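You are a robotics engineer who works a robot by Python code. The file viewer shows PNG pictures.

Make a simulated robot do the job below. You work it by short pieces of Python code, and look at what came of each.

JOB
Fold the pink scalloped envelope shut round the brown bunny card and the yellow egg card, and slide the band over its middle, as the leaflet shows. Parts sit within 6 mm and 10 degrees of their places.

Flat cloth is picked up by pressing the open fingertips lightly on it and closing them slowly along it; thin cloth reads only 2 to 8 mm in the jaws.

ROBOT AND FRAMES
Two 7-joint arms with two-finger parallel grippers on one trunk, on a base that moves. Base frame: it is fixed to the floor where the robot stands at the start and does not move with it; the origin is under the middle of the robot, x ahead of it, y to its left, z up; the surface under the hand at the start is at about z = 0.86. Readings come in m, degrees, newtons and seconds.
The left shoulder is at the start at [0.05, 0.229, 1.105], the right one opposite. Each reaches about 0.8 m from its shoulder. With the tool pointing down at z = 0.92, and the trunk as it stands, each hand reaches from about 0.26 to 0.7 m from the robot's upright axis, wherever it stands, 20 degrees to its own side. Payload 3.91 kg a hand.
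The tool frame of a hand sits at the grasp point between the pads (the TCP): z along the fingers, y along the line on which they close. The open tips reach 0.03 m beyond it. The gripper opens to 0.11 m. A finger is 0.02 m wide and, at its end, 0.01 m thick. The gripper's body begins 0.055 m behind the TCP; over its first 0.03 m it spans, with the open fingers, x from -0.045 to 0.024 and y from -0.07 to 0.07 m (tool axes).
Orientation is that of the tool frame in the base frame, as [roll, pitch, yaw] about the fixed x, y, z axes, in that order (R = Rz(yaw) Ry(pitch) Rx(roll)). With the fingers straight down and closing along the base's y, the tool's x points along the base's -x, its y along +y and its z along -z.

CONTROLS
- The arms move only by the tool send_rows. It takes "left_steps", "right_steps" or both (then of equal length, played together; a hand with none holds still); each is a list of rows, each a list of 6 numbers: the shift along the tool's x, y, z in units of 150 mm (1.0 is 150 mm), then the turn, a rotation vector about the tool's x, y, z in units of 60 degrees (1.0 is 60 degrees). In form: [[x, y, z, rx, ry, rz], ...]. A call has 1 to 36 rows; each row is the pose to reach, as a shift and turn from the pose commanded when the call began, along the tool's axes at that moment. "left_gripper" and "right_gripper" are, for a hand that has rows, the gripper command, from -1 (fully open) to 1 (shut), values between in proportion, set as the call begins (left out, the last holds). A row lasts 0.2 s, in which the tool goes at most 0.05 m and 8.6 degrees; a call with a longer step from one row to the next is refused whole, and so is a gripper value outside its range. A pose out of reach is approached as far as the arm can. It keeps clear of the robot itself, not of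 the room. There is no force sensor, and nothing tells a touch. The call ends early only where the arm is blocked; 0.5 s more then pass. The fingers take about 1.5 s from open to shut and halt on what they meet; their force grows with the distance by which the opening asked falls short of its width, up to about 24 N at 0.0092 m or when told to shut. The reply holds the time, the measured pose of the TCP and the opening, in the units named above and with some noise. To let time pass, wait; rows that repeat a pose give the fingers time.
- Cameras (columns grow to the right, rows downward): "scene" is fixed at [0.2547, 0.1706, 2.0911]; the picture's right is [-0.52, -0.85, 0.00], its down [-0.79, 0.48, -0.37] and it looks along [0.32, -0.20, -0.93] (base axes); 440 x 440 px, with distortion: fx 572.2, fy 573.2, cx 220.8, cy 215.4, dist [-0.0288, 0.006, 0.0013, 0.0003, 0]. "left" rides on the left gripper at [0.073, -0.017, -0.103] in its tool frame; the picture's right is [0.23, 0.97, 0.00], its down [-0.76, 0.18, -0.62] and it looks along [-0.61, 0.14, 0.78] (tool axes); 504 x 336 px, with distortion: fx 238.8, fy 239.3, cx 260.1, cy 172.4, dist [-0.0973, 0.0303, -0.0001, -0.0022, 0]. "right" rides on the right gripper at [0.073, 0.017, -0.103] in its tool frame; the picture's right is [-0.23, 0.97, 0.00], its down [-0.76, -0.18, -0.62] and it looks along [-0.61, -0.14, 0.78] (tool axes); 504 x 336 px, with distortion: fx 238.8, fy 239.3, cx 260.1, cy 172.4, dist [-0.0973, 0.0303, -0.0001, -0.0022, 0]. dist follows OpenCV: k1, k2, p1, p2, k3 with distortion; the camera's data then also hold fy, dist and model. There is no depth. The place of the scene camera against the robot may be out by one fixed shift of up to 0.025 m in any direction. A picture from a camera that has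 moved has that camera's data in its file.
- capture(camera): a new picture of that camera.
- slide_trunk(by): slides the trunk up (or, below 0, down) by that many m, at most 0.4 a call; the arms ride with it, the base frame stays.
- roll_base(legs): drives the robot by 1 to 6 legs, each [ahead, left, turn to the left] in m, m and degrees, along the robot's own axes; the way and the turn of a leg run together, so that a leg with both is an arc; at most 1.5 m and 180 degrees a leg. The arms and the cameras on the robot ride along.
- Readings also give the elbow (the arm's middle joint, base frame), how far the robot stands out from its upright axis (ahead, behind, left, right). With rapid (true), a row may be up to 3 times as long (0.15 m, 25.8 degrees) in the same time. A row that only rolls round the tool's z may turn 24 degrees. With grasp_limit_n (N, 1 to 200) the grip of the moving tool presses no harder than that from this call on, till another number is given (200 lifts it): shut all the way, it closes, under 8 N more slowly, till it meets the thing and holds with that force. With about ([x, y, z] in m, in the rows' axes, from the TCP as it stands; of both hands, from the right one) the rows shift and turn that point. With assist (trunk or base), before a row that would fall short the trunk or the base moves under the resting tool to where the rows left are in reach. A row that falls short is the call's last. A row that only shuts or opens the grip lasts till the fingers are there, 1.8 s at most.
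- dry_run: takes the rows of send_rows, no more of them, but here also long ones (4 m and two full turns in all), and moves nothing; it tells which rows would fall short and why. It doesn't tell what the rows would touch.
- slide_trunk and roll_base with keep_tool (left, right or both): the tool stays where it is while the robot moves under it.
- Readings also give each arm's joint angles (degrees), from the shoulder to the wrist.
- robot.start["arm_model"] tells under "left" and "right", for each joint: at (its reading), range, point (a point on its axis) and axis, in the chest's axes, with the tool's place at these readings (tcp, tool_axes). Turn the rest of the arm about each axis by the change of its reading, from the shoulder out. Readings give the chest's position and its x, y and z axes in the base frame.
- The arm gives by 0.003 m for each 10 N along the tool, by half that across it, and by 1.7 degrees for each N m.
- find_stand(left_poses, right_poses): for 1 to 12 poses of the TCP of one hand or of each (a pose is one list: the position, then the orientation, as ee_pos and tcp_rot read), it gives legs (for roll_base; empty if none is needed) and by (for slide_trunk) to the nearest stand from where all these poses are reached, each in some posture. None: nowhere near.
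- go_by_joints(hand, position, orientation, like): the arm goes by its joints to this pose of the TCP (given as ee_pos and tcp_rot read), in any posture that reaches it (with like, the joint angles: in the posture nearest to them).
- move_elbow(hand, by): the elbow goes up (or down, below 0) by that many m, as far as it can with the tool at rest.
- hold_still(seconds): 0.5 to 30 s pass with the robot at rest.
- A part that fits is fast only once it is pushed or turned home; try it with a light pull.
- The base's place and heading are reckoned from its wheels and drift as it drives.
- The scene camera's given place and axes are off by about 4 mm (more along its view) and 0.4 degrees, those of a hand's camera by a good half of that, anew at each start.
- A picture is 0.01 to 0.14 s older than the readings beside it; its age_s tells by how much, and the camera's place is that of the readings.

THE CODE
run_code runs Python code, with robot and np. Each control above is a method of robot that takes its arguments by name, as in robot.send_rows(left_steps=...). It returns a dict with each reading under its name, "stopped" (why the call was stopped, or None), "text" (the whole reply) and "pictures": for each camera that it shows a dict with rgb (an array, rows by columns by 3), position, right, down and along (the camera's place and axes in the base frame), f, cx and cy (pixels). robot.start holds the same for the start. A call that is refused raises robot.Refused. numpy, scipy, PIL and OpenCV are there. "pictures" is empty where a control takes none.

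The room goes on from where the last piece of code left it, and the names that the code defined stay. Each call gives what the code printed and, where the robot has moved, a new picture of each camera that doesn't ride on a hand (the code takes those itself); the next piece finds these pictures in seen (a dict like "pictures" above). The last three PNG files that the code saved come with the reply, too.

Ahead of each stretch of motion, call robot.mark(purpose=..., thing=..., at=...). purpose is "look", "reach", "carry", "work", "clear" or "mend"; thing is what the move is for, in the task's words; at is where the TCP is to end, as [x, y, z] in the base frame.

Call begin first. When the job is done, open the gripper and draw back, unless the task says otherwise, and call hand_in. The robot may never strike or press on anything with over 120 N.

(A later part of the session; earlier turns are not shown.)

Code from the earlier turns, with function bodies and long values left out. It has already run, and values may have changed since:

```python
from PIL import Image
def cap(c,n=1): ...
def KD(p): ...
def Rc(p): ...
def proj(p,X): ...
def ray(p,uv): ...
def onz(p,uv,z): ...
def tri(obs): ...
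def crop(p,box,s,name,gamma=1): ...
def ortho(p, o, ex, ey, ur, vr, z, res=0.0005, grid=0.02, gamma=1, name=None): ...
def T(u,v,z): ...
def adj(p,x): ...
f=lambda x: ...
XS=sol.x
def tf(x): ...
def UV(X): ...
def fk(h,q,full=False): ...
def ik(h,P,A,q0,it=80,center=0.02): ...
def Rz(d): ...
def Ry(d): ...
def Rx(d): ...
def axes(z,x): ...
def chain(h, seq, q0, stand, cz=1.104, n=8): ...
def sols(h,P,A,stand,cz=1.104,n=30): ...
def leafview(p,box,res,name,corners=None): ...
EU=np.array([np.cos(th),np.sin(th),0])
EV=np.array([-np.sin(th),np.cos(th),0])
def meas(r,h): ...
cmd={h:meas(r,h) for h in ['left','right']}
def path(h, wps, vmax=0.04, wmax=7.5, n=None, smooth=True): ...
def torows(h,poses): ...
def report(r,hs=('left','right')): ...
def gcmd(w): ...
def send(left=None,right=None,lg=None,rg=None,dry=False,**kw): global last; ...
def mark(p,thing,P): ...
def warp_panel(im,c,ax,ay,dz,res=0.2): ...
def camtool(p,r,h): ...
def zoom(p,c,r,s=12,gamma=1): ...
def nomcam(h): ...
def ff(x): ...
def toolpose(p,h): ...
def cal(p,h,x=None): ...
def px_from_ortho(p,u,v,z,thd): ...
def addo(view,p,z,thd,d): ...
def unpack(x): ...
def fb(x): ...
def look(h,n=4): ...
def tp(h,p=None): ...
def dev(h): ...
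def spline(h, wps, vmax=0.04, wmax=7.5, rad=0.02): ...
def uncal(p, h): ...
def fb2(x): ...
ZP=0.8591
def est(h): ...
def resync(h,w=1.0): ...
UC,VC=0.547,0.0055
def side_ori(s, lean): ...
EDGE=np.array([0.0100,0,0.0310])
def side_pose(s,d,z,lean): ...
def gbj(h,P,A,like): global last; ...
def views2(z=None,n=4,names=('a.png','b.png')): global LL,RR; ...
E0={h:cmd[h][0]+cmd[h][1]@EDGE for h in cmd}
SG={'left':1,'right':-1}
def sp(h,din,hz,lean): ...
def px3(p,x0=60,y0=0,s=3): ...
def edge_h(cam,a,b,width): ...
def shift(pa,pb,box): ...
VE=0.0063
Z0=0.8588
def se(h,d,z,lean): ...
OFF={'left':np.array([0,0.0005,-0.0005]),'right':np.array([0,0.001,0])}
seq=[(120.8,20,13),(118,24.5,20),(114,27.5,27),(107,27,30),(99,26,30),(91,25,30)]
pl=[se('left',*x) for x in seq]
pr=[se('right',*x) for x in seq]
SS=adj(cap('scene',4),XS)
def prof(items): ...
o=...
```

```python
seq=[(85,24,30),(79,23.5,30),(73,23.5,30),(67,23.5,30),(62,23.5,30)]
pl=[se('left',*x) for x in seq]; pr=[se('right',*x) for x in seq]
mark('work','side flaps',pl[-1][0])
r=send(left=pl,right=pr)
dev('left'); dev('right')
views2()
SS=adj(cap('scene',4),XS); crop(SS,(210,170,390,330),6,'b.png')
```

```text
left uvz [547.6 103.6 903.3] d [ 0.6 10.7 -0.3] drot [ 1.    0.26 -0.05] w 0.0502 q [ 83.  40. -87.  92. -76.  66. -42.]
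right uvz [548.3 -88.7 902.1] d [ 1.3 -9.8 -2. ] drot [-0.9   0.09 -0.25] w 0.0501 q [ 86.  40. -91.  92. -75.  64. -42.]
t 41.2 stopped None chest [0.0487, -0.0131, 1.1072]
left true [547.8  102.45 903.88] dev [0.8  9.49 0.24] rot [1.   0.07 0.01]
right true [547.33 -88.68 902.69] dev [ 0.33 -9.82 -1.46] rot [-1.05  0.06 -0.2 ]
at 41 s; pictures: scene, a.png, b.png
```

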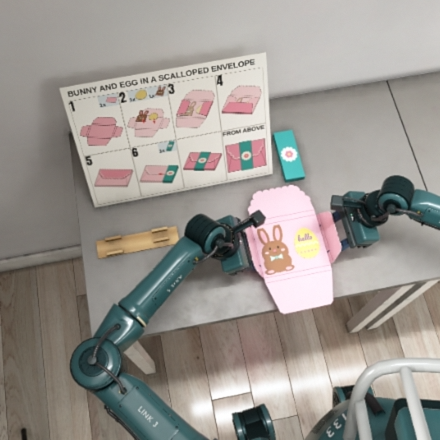

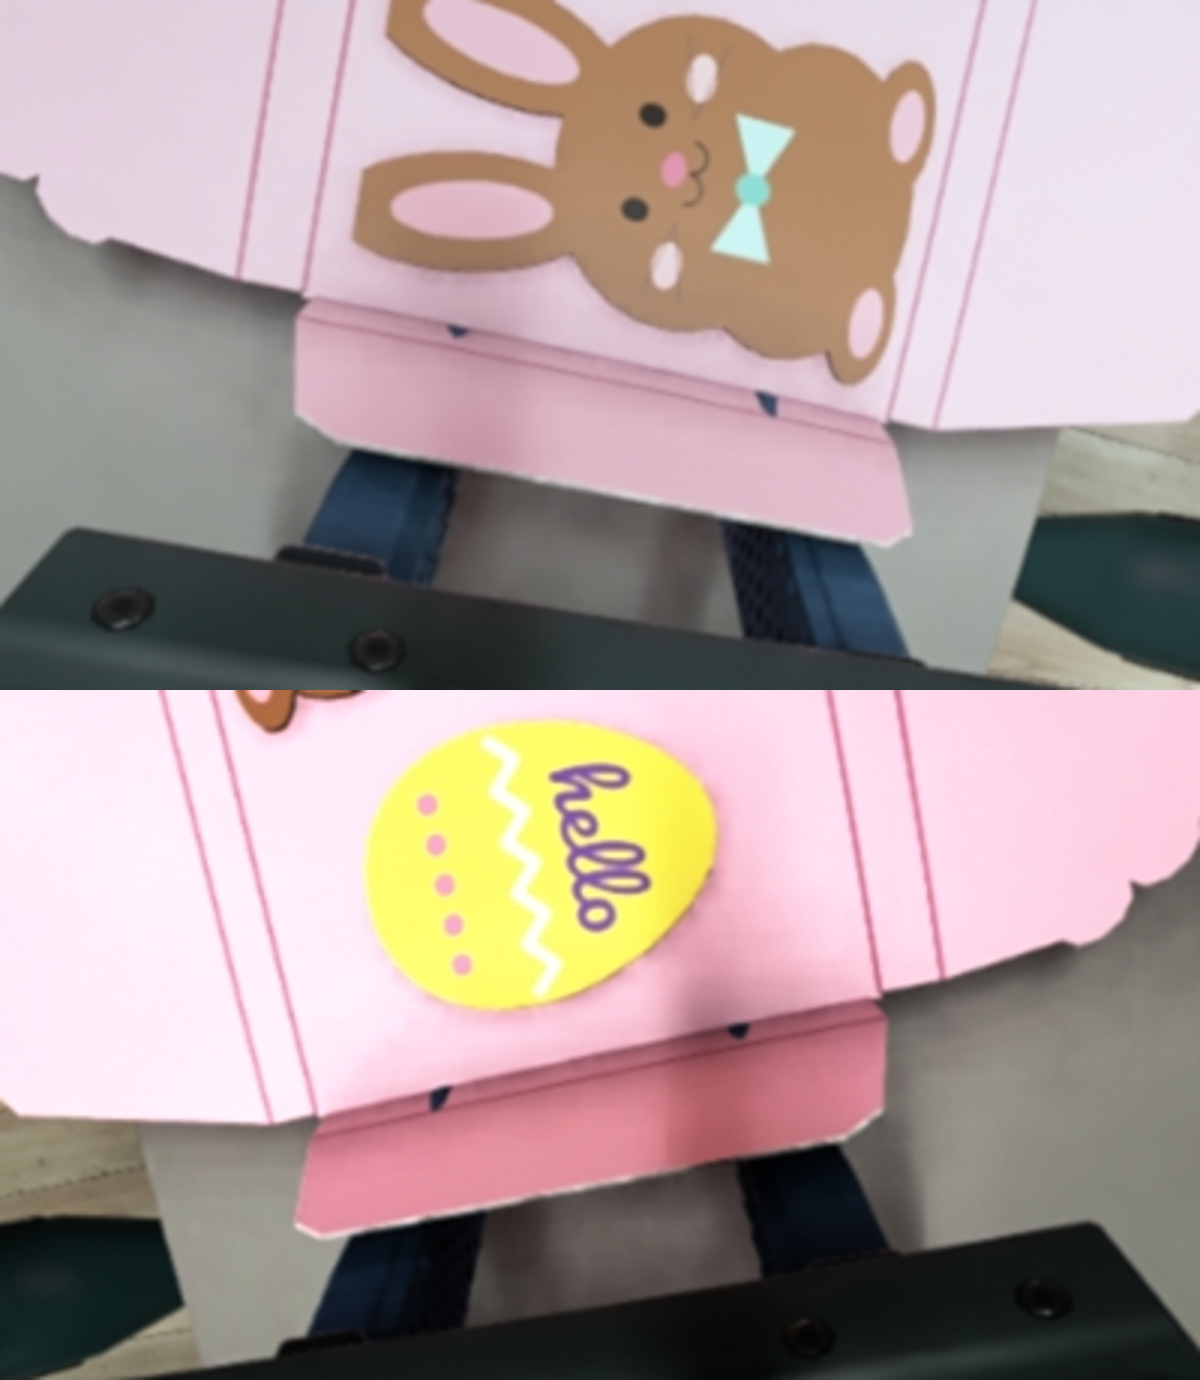

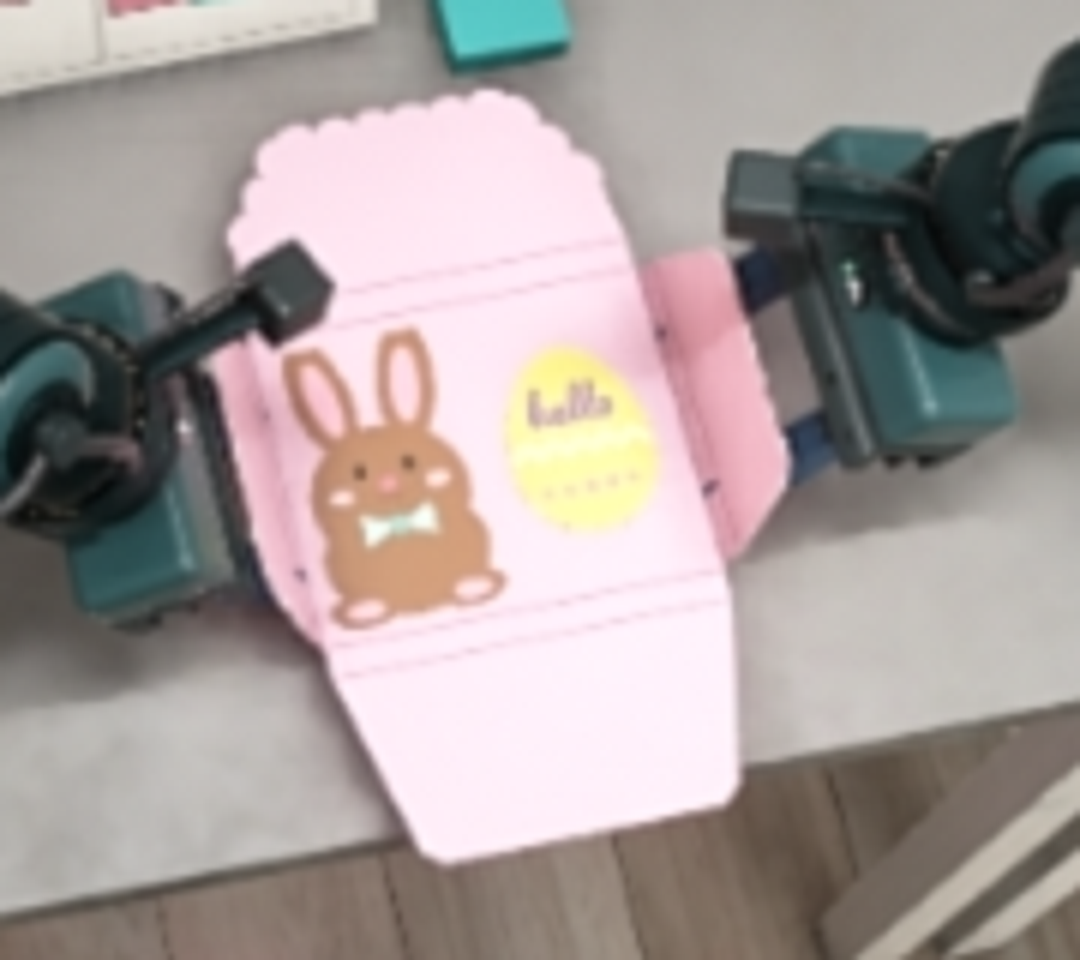

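```python
o=prof([('Ltip',LL,(336,440),(888,546),0.078),('Louter',LL,(297,316),(893,444),0.1163),('Linner',LL,(311,296),(883,423),0.1163),('Rtip',RR,(320,549),(846,450),0.078),('Router',RR,(313,448),(886,325),0.1163),('Rinner',RR,(319,427),(876,308),0.1163)])
for s in 'LR':
    a=o[s+'outer']-o[s+'inner']; b=o[s+'tip']-o[s+'outer']; sg=1 if s=='L' else -1
    print(s,np.degrees(np.arctan2(a[2],sg*a[1])),np.hypot(a[1],a[2]),np.degrees(np.arctan2(b[2],sg*b[1])),np.hypot(b[1],b[2]))
for h in cmd:
    P,A=tp(h); print(h,(P+A@EDGE)*1e3)
a=ortho(LL,[0,0],EU,EV,(0.47,0.63),(-0.01,0.11),0.882,res=0.0002,grid=0.01); b=ortho(RR,[0,0],EU,EV,(0.47,0.63),(-0.1,0.02),0.882,res=0.0002,grid=0.01,gamma=1.6)
Image.fromarray(np.hstack([a,b])).save('b.png')
Image.fromarray(np.hstack([zoom(LL,(314,134),22),zoom(RR,(207,136),22)])).save('a.png')
```

```text
Ltip [[586.9, 100.9, 932.7], [509.0, 101.3, 932.7]]
Louter [[606.2, 84.8, 892.7], [489.9, 85.5, 892.7]]
Linner [[606.1, 80.4, 886.5], [489.8, 81.5, 886.5]]
Rtip [[507.8, -86.9, 930.6], [585.8, -87.2, 930.6]]
Router [[488.7, -70.8, 890.2], [605.0, -70.7, 890.2]]
Rinner [[488.7, -66.6, 885.4], [605.0, -67.0, 885.4]]
L 55.885527054658915 7.488658090739661 68.26035825547316 43.062773946878984
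R 50.54846629371845 6.21630919436933 68.02763174709045 43.564320263261294
left [547.78162972  78.67104423 881.61780477]
right [547.39462417 -64.91890299 880.40368501]
at 41 s; pictures: b.png, a.png
```

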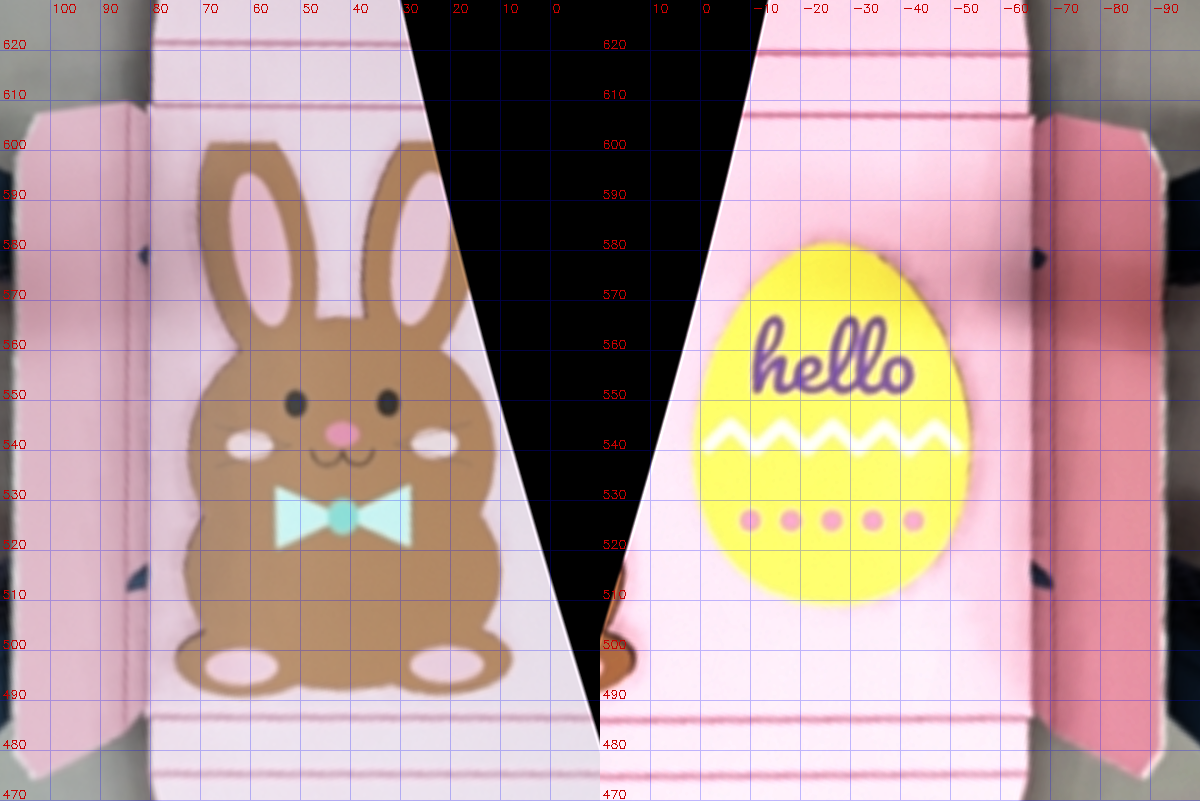

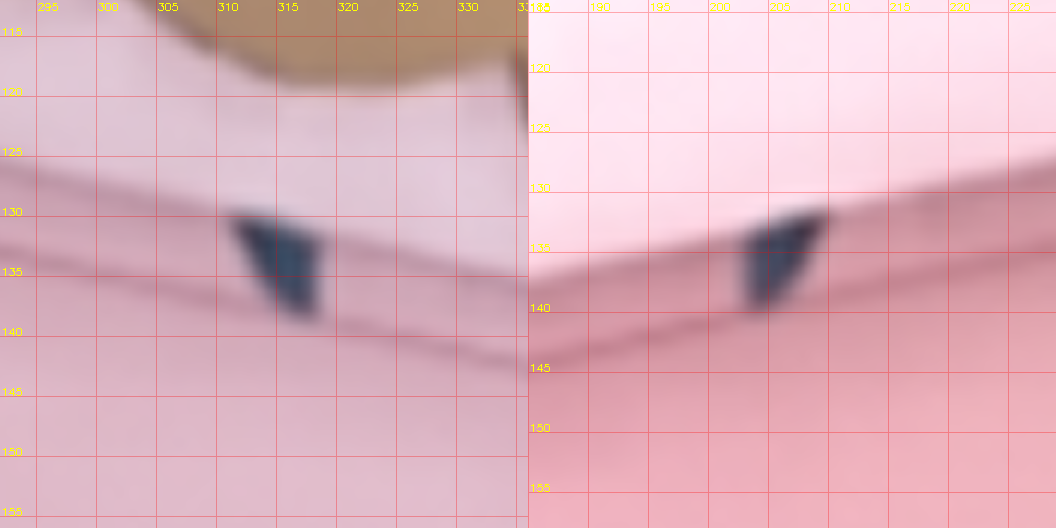

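```python
CP=EDGE+[0,0,-0.0055]
def sc(h,d,z,lean,pt):
    A=side_ori(SG[h],lean); return np.array([UC,VE+SG[h]*d/1e3,Z0+z/1e3])-A@pt+OFF[h],A
seq=[(68.5,27.8,28),(71.5,27,24.5),(73.0,25,20),(73.3,20,16.5),(73.3,15,15),(73.3,12,15)]
pl=[sc('left',*x,CP) for x in seq]; pr=[sc('right',*x,CP) for x in seq]
send(left=pl,right=pr,dry=True)
mark('mend','envelope',pl[-1][0])
r=send(left=pl,right=pr)
dev('left'); dev('right')
views2()
SS=adj(cap('scene',4),XS); crop(SS,(210,170,390,330),6,'b.png')
```

```text
6 rows: every row is in reach
left uvz [547.6  97.3 892.9] d [0.6 0.9 0.6] drot [ 0.3  -0.1   0.03] w 0.0504 q [ 88.  34. -93.  91. -84.  74. -34.]
right uvz [547.6 -85.8 892.4] d [ 0.6 -3.6 -0.4] drot [-0.4  -0.19 -0.05] w 0.0497 q [ 90.  33. -96.  91. -82.  71. -33.]
t 42.9 stopped None chest [0.0487, -0.0131, 1.1072]
left true [546.43  98.1  892.89] dev [-0.57  1.74  0.55] rot [ 0.37 -0.09 -0.21]
right true [545.1  -85.45 891.9 ] dev [-1.9  -3.19 -0.95] rot [-0.44 -0.23 -0.07]
at 43 s; pictures: scene, a.png, b.png
```

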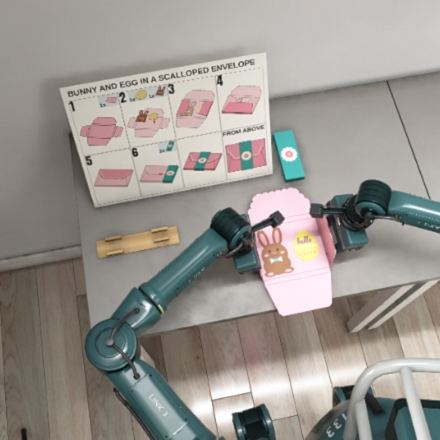

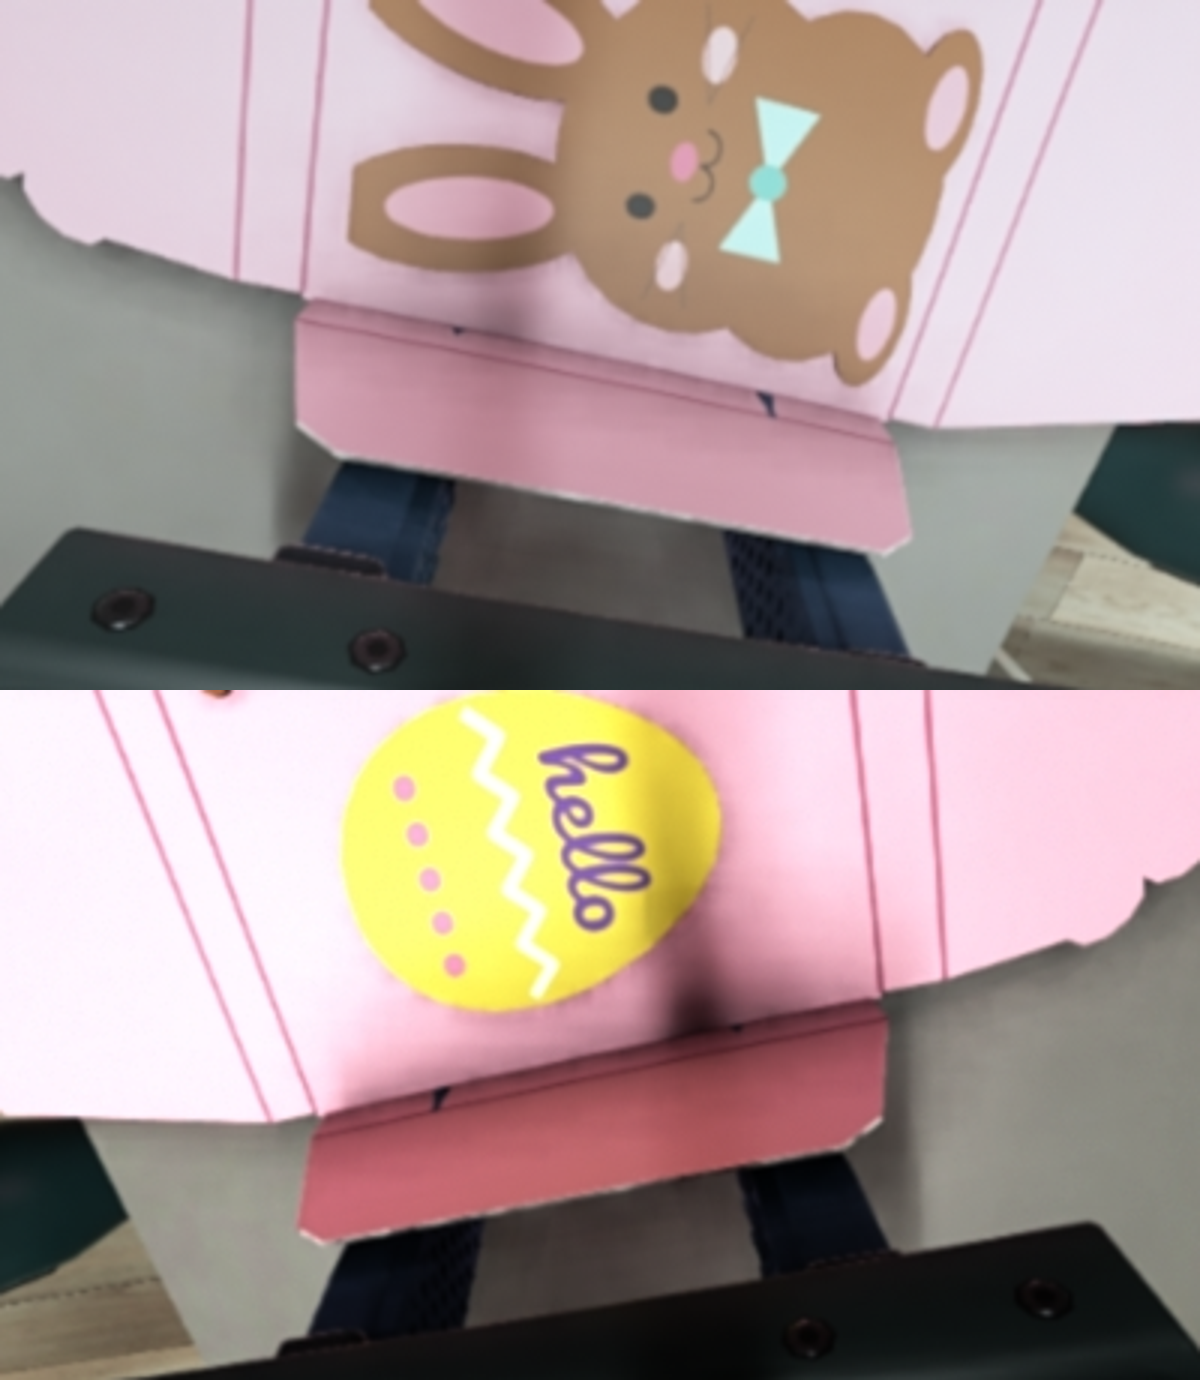

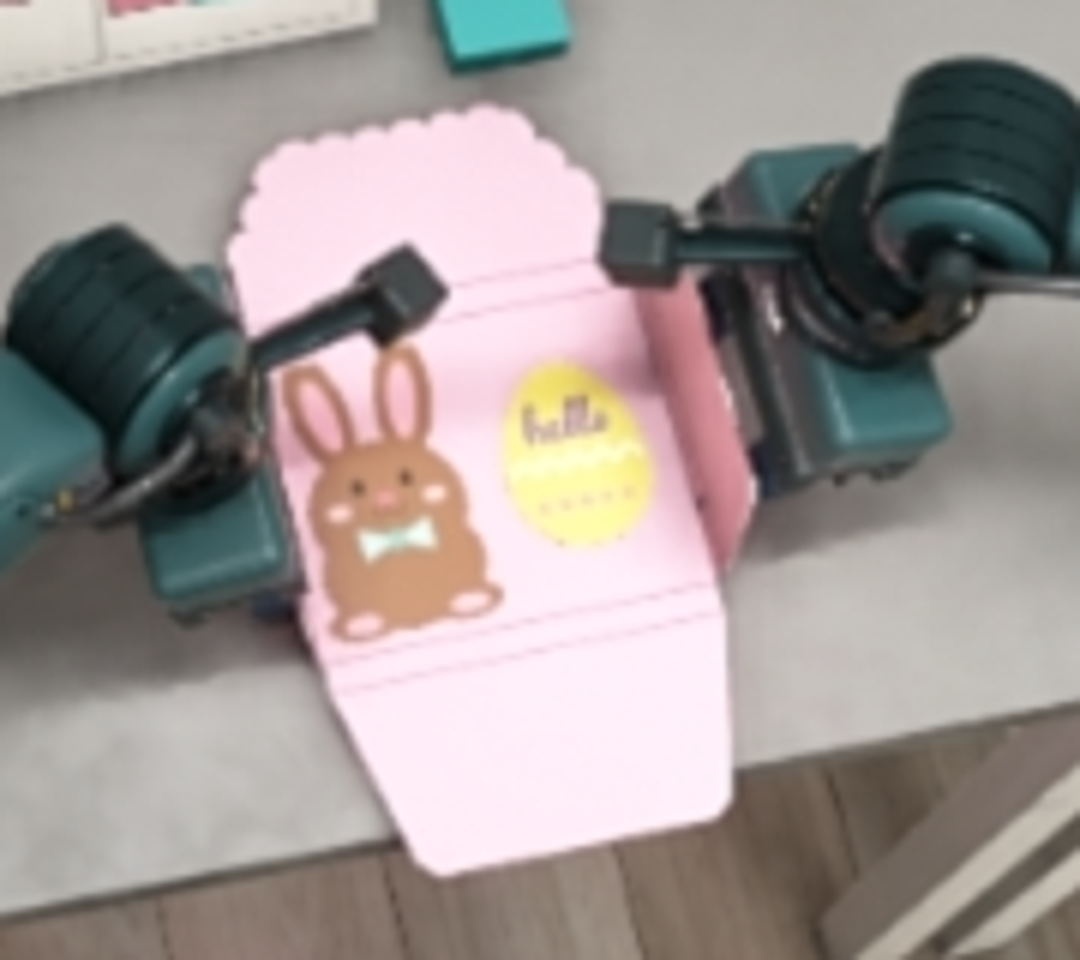

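```python
seq=[(75,11.5,15),(76.5,11.5,15),(78,11.5,15),(80,11.5,15),(83,12,15),(87,14,15),(92,19,15)]
pl=[sc('left',*x,CP) for x in seq]; pr=[sc('right',*x,CP) for x in seq]
mark('mend','envelope',pl[-1][0])
r=send(left=pl,right=pr)
dev('left'); dev('right')
views2()
SS=adj(cap('scene',4),XS); crop(SS,(210,170,390,330),6,'b.png')
```

```text
left uvz [546.5 114.3 899.8] d [-0.5 -0.8  0.5] drot [-0.1  -0.29  0.08] w 0.0501 q [ 88.  36. -92.  92. -83.  74. -36.]
right uvz [ 547.5 -101.4  898.8] d [ 0.5 -0.4 -1. ] drot [ 0.1  -0.19 -0.15] w 0.0497 q [ 91.  36. -96.  92. -81.  72. -35.]
t 44.7 stopped None chest [0.0487, -0.0131, 1.1072]
left true [545.65 113.99 899.74] dev [-1.35 -1.07  0.4 ] rot [-0.16 -0.23 -0.07]
right true [ 545.96 -102.13  898.92] dev [-1.04 -1.17 -0.92] rot [ 0.04 -0.25 -0.16]
at 45 s; pictures: scene, a.png, b.png
```

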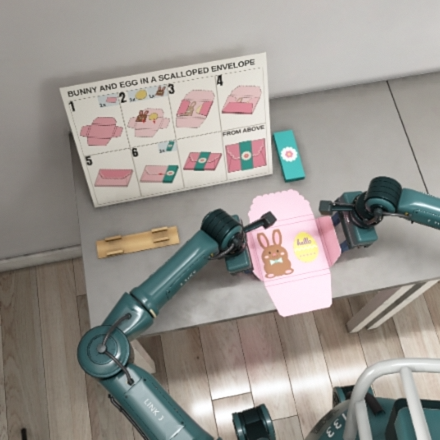

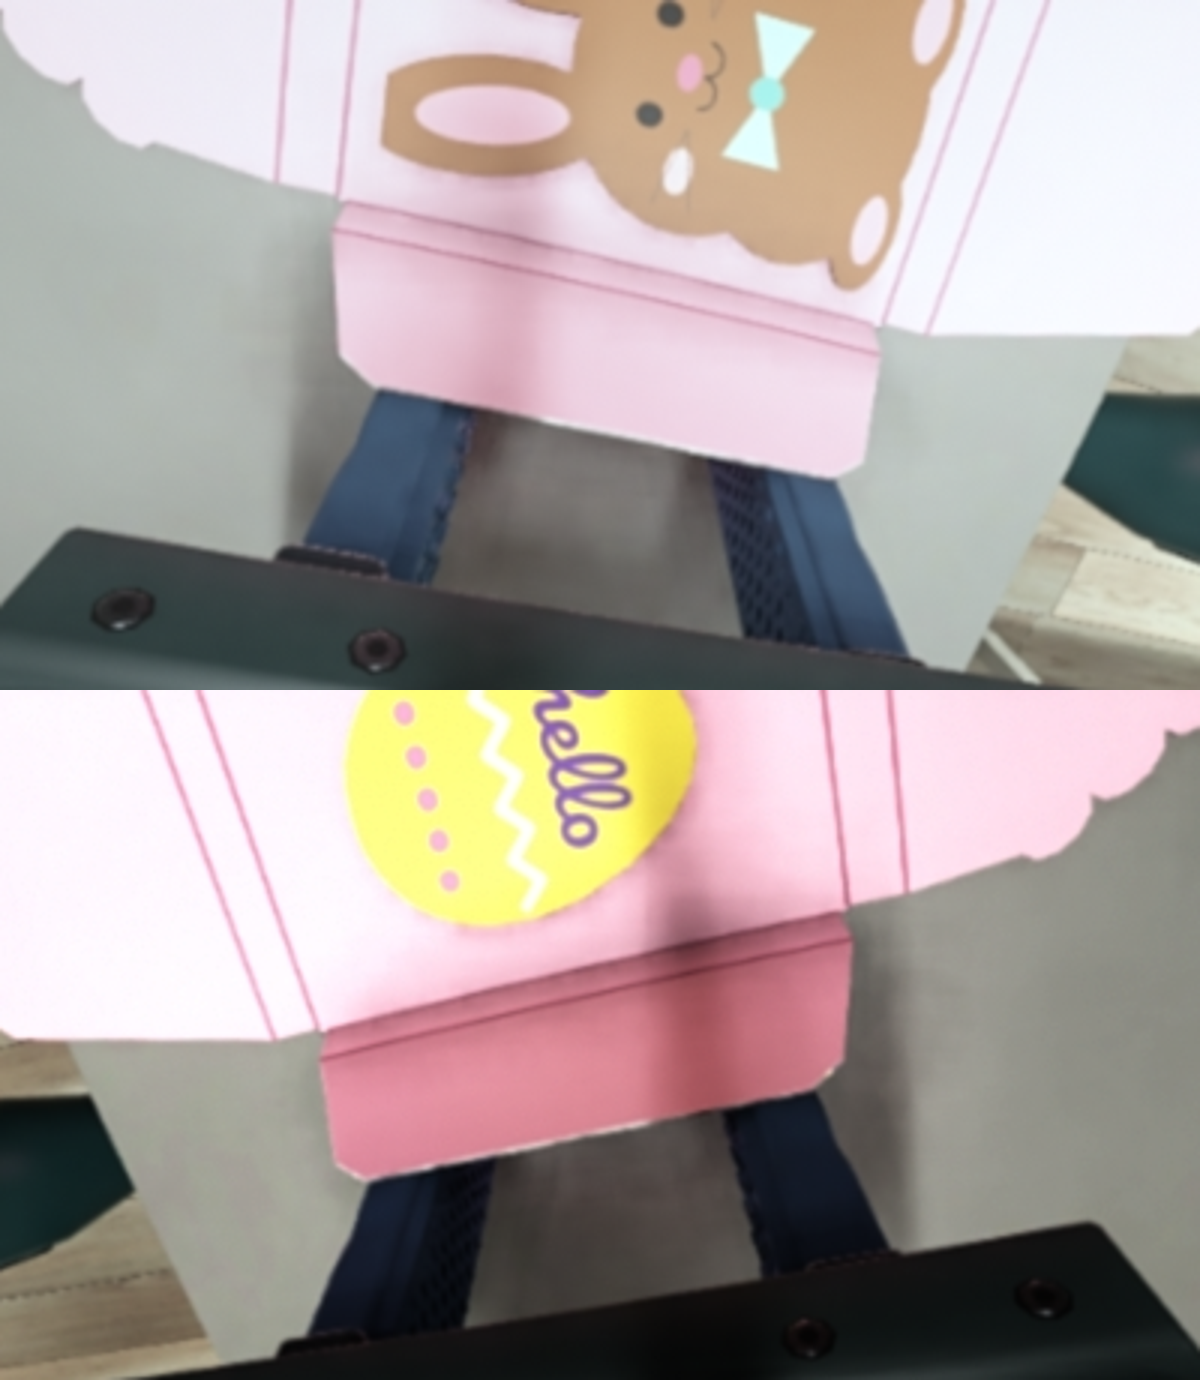

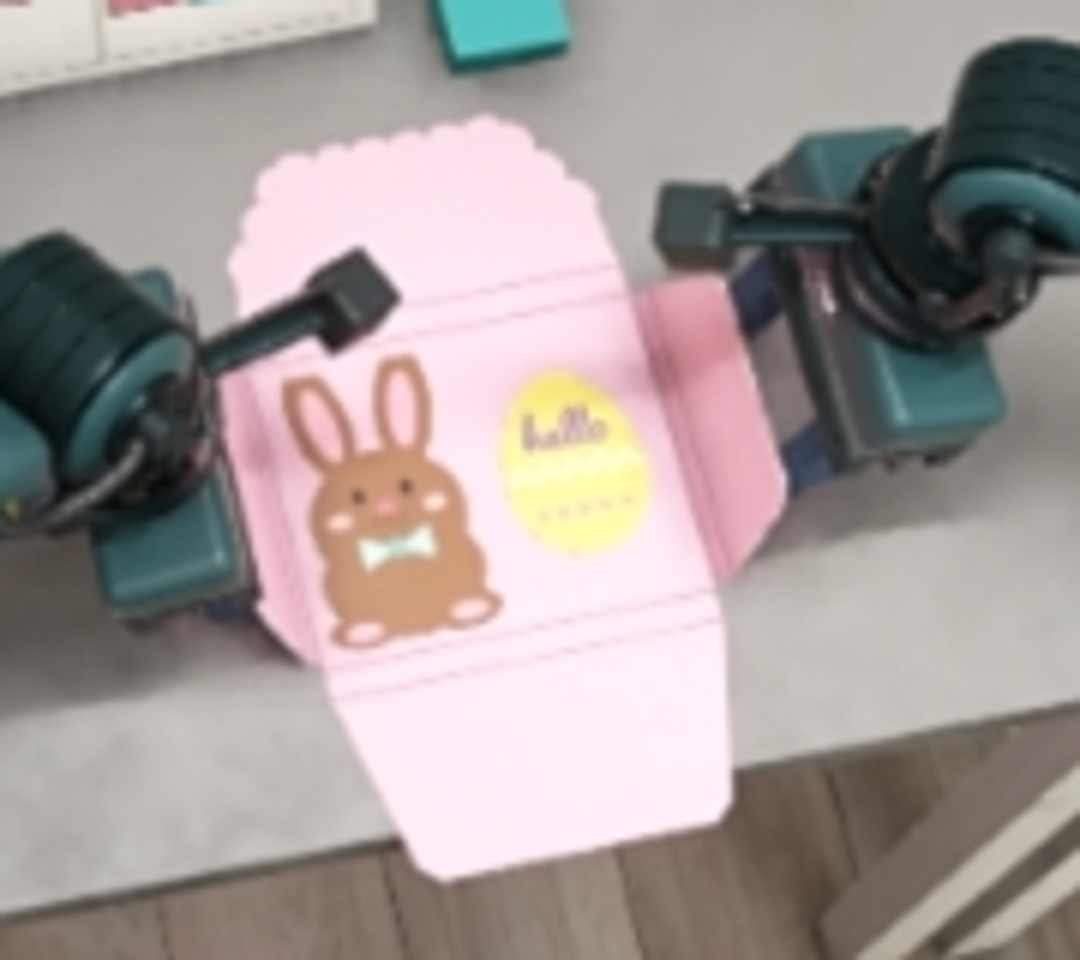

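```python
def sideangles(o):
    for s in 'LR':
        a=o[s+'outer']-o[s+'inner']; b=o[s+'tip']-o[s+'outer']; sg=1 if s=='L' else -1
        print(s,np.round([np.degrees(np.arctan2(a[2],sg*a[1])),np.hypot(a[1],a[2]),np.degrees(np.arctan2(b[2],sg*b[1])),np.hypot(b[1],b[2])],1))
o=prof([('Ltip',LL,(374,387),(832,479),0.078),('Louter',LL,(332,228),(881,354),0.1163),('Linner',LL,(345,199),(876,325),0.1163),('Rtip',RR,(366,491),(815,398),0.078),('Router',RR,(321,370),(852,248),0.1163),('Rinner',RR,(327,339),(841,220),0.1163)])
sideangles(o)
a=ortho(LL,[0,0],EU,EV,(0.47,0.63),(-0.01,0.11),ZP,res=0.0002,grid=0.01); b=ortho(RR,[0,0],EU,EV,(0.47,0.63),(-0.1,0.02),ZP,res=0.0002,grid=0.01,gamma=1.6)
Image.fromarray(np.hstack([a,b])).save('b.png')
```

```text
Ltip [[585.3, 104.2, 904.1], [507.4, 104.5, 904.1]]
Louter [[604.4, 84.8, 866.8], [488.1, 85.3, 866.8]]
Linner [[604.4, 79.3, 859.7], [488.1, 80.1, 859.7]]
Rtip [[506.8, -92.3, 905.4], [584.8, -92.0, 905.4]]
Router [[487.0, -74.7, 865.8], [603.3, -74.5, 865.8]]
Rinner [[487.3, -69.0, 858.3], [603.6, -69.2, 858.3]]
L [53.   8.9 62.6 42. ]
R [53.7  9.3 66.1 43.3]
at 45 s; pictures: b.png
```

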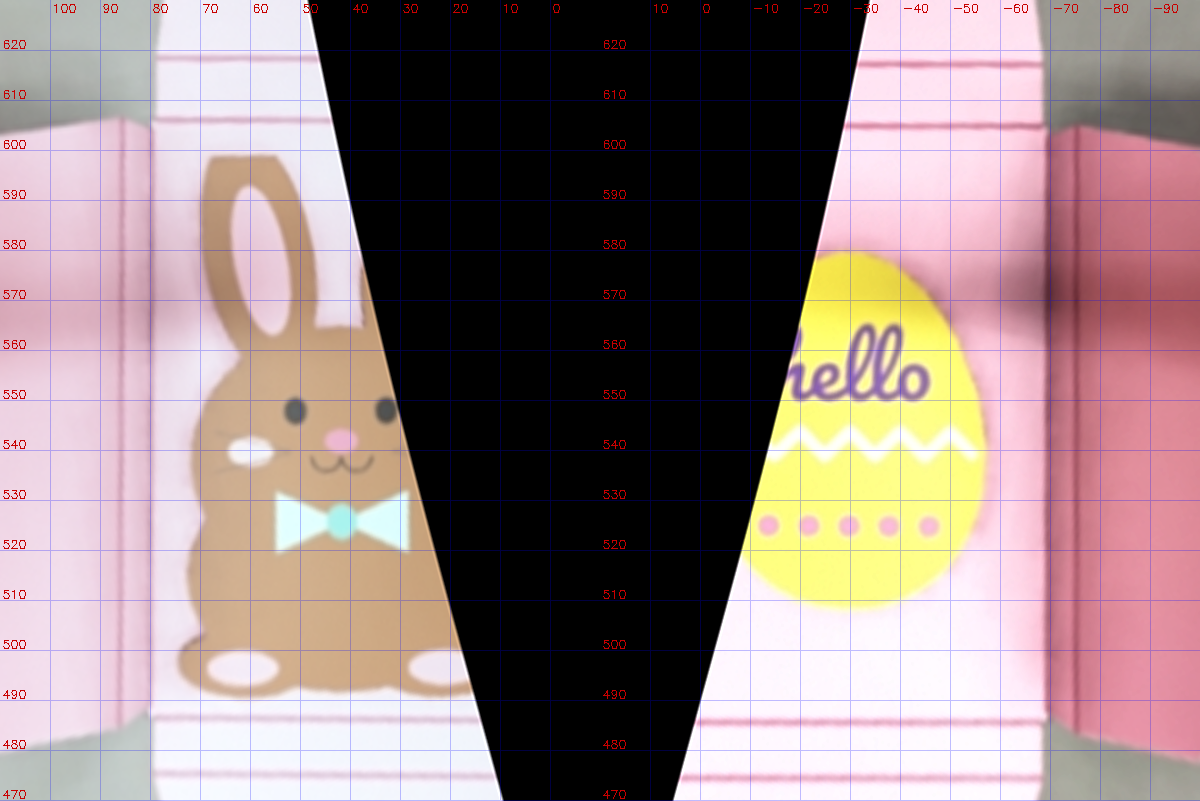

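```python
seq=[(96,24,15),(99,34,15),(91,35,15),(83,35,15),(75,35,17),(67,34,21),(59,32,25)]
pl=[se('left',*x) for x in seq]; pr=[se('right',*x) for x in seq]
mark('work','side flaps',pl[-1][0])
r=send(left=pl,right=pr)
dev('left'); dev('right')
views2()
SS=adj(cap('scene',4),XS); crop(SS,(210,170,390,330),6,'b.png')
```

```text
left uvz [545.8  87.5 913.1] d [-1.2 -0.4 -1.1] drot [ 0.1  -0.09 -0.06] w 0.0501 q [ 85.  37. -87.  92. -79.  70. -38.]
right uvz [548.1 -75.5 913.6] d [ 1.1 -1.6 -1.1] drot [-0.1  -0.09  0.06] w 0.0497 q [ 88.  36. -91.  92. -77.  67. -37.]
t 46.5 stopped None chest [0.0488, -0.0132, 1.1073]
left true [546.31  87.71 914.55] dev [-0.69 -0.25  0.38] rot [ 0.11 -0.07 -0.12]
right true [545.37 -73.61 914.19] dev [-1.63  0.26 -0.48] rot [-0.09 -0.25  0.01]
at 47 s; pictures: scene, a.png, b.png
```

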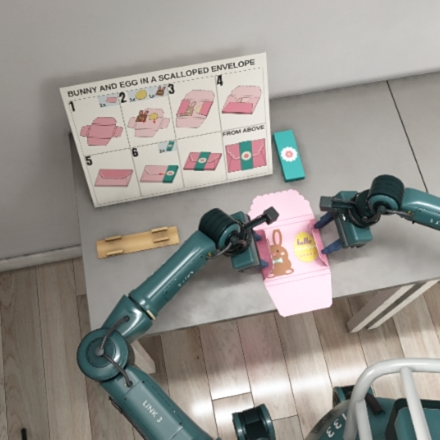

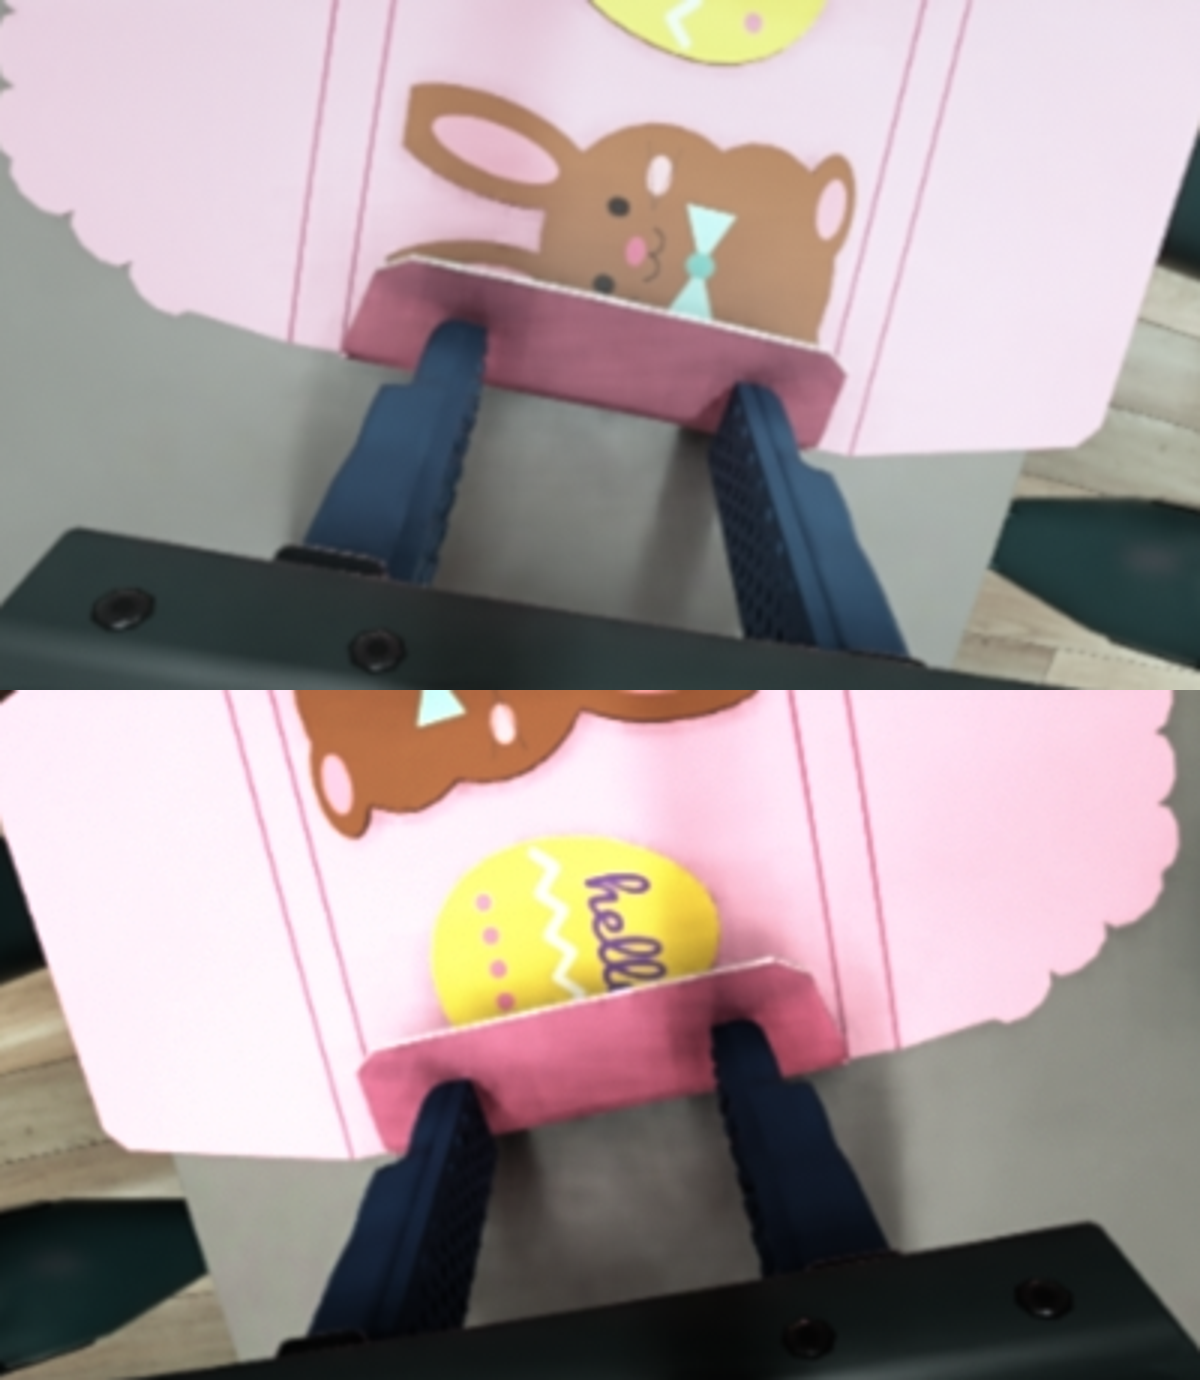

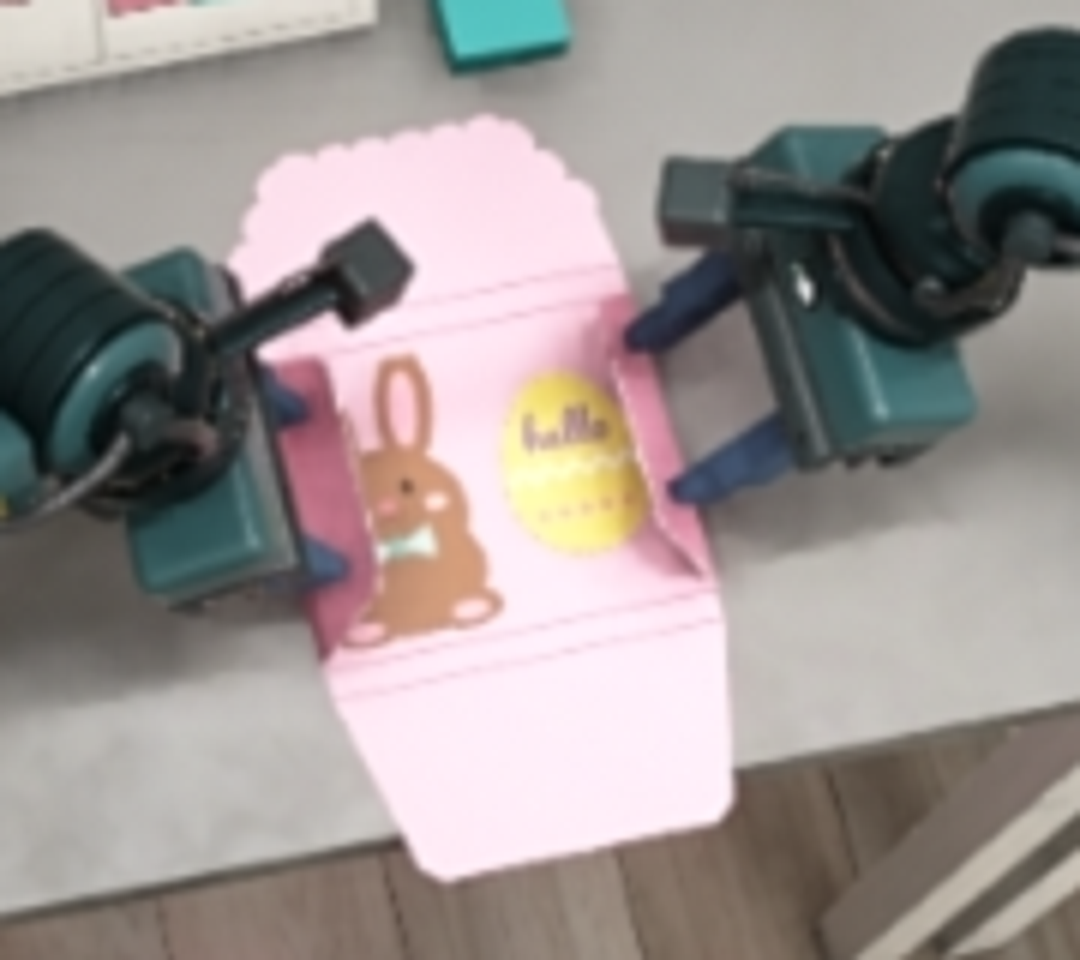

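```python
o=prof([('Ltip',LL,(413,257),(828,352),0.078),('Rtip',RR,(377,362),(772,267),0.078)])
Image.fromarray(np.vstack([np.hstack([zoom(LL,(178,110),22,16),zoom(LL,(333,138),22,16)]),np.hstack([zoom(RR,(188,142),22,16,1.5),zoom(RR,(336,112),22,16,1.5)])])).save('a.png')
def chainpts(s,t1,t2,vc,uc=0.546,z=ZP):
    a=np.array([0.0746,0]); b=a+0.0102*np.array([np.cos(np.radians(t1)),np.sin(np.radians(t1))]); c=b+0.0425*np.array([np.cos(np.radians(t1+t2)),np.sin(np.radians(t1+t2))])
    return [[T(uc+k*w,vc+s*p[0],z+p[1]) for k in (1,-1)] for p,w in ((a,0.0582),(b,0.0582),(c,0.039))]
for t1 in (80,90,100,110):
    print(t1,[proj(LL,x).round(1).tolist() for x in chainpts(1,t1,125-t1,0.006)[:2]],[proj(RR,x).round(1).tolist() for x in chainpts(-1,t1,125-t1,0.006)[:2]])
```

```text
Ltip [[585.8, 56.9, 904.1], [507.8, 57.4, 904.1]]
Rtip [[505.9, -43.1, 901.5], [583.9, -41.9, 901.5]]
80 [[[176.6, 120.7], [328.4, 150.8]], [[172.7, 123.8], [332.8, 155.3]]] [[[342.2, 125.4], [193.8, 155.3]], [[346.0, 128.7], [189.7, 159.8]]]
90 [[[176.6, 120.7], [328.4, 150.8]], [[173.0, 121.2], [333.5, 153.0]]] [[[342.2, 125.4], [193.8, 155.3]], [[345.7, 126.2], [189.0, 157.6]]]
100 [[[176.6, 120.7], [328.4, 150.8]], [[173.4, 118.6], [334.0, 150.7]]] [[[342.2, 125.4], [193.8, 155.3]], [[345.3, 123.7], [188.5, 155.3]]]
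110 [[[176.6, 120.7], [328.4, 150.8]], [[173.9, 116.0], [334.4, 148.3]]] [[[342.2, 125.4], [193.8, 155.3]], [[344.8, 121.2], [188.1, 153.0]]]
at 47 s; pictures: a.png
```

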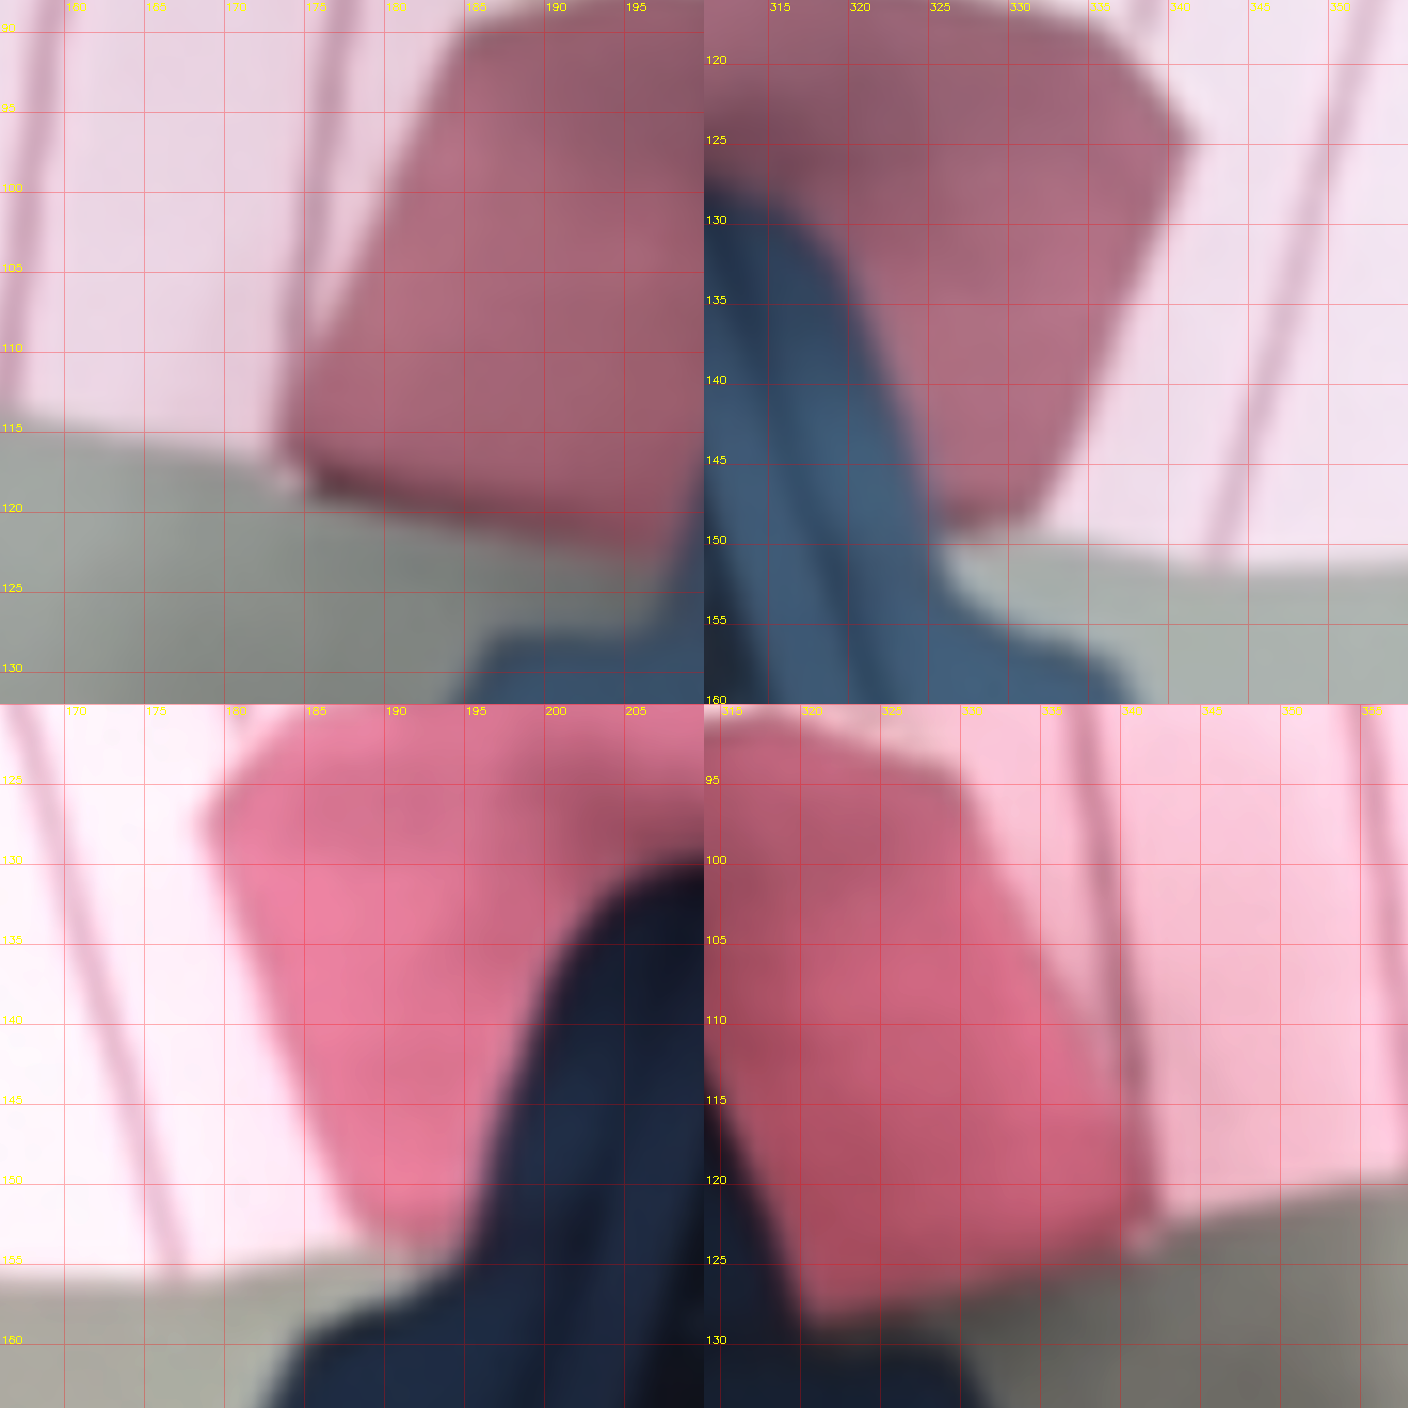

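```python
seq=[(54,30,27),(49,27,29)]
pl=[se('left',*x) for x in seq]; pr=[se('right',*x) for x in seq]
mark('work','side flaps',pl[-1][0])
r=send(left=pl,right=pr)
dev('left'); dev('right')
views2()
Image.fromarray(np.vstack([np.hstack([zoom(LL,(174,122),22,16),zoom(LL,(335,148),22,16)]),np.hstack([zoom(RR,(186,152),22,16,1.5),zoom(RR,(340,124),22,16,1.5)])])).save('b.png')
for t1 in (90,100,110,120,130):
    print(t1,[proj(LL,x).round(1).tolist() for x in chainpts(1,t1,125-t1,0.006)[:2]],[proj(RR,x).round(1).tolist() for x in chainpts(-1,t1,125-t1,0.006)[:2]])
```

```text
left uvz [545.5  79.5 907.5] d [-1.5 -0.1 -0.1] drot [-0.2  -0.26 -0.05] w 0.0501 q [ 83.  38. -86.  93. -78.  66. -39.]
right uvz [548.4 -68.  909.3] d [ 1.4 -2.5  1.2] drot [0.2 0.  0.2] w 0.0497 q [ 85.  37. -90.  92. -76.  64. -39.]
t 47.5 stopped None chest [0.0487, -0.0131, 1.1072]
left true [545.1   80.16 907.92] dev [-1.9   0.58  0.35] rot [-0.16 -0.36 -0.02]
right true [546.74 -67.13 907.43] dev [-0.26 -1.65 -0.63] rot [0.13 0.   0.06]
90 [[[170.9, 136.6], [326.9, 166.4]], [[166.9, 137.0], [332.2, 168.5]]] [[[345.0, 140.3], [192.7, 169.5]], [[348.5, 140.9], [187.4, 171.7]]]
100 [[[170.9, 136.6], [326.9, 166.4]], [[167.3, 134.3], [332.7, 166.1]]] [[[345.0, 140.3], [192.7, 169.5]], [[348.1, 138.3], [186.9, 169.4]]]
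110 [[[170.9, 136.6], [326.9, 166.4]], [[167.9, 131.7], [333.0, 163.7]]] [[[345.0, 140.3], [192.7, 169.5]], [[347.5, 135.8], [186.6, 167.0]]]
120 [[[170.9, 136.6], [326.9, 166.4]], [[168.6, 129.3], [333.1, 161.4]]] [[[345.0, 140.3], [192.7, 169.5]], [[346.9, 133.4], [186.5, 164.7]]]
130 [[[170.9, 136.6], [326.9, 166.4]], [[169.3, 127.1], [333.0, 159.2]]] [[[345.0, 140.3], [192.7, 169.5]], [[346.2, 131.2], [186.6, 162.6]]]
at 48 s; pictures: scene, a.png, b.png
```

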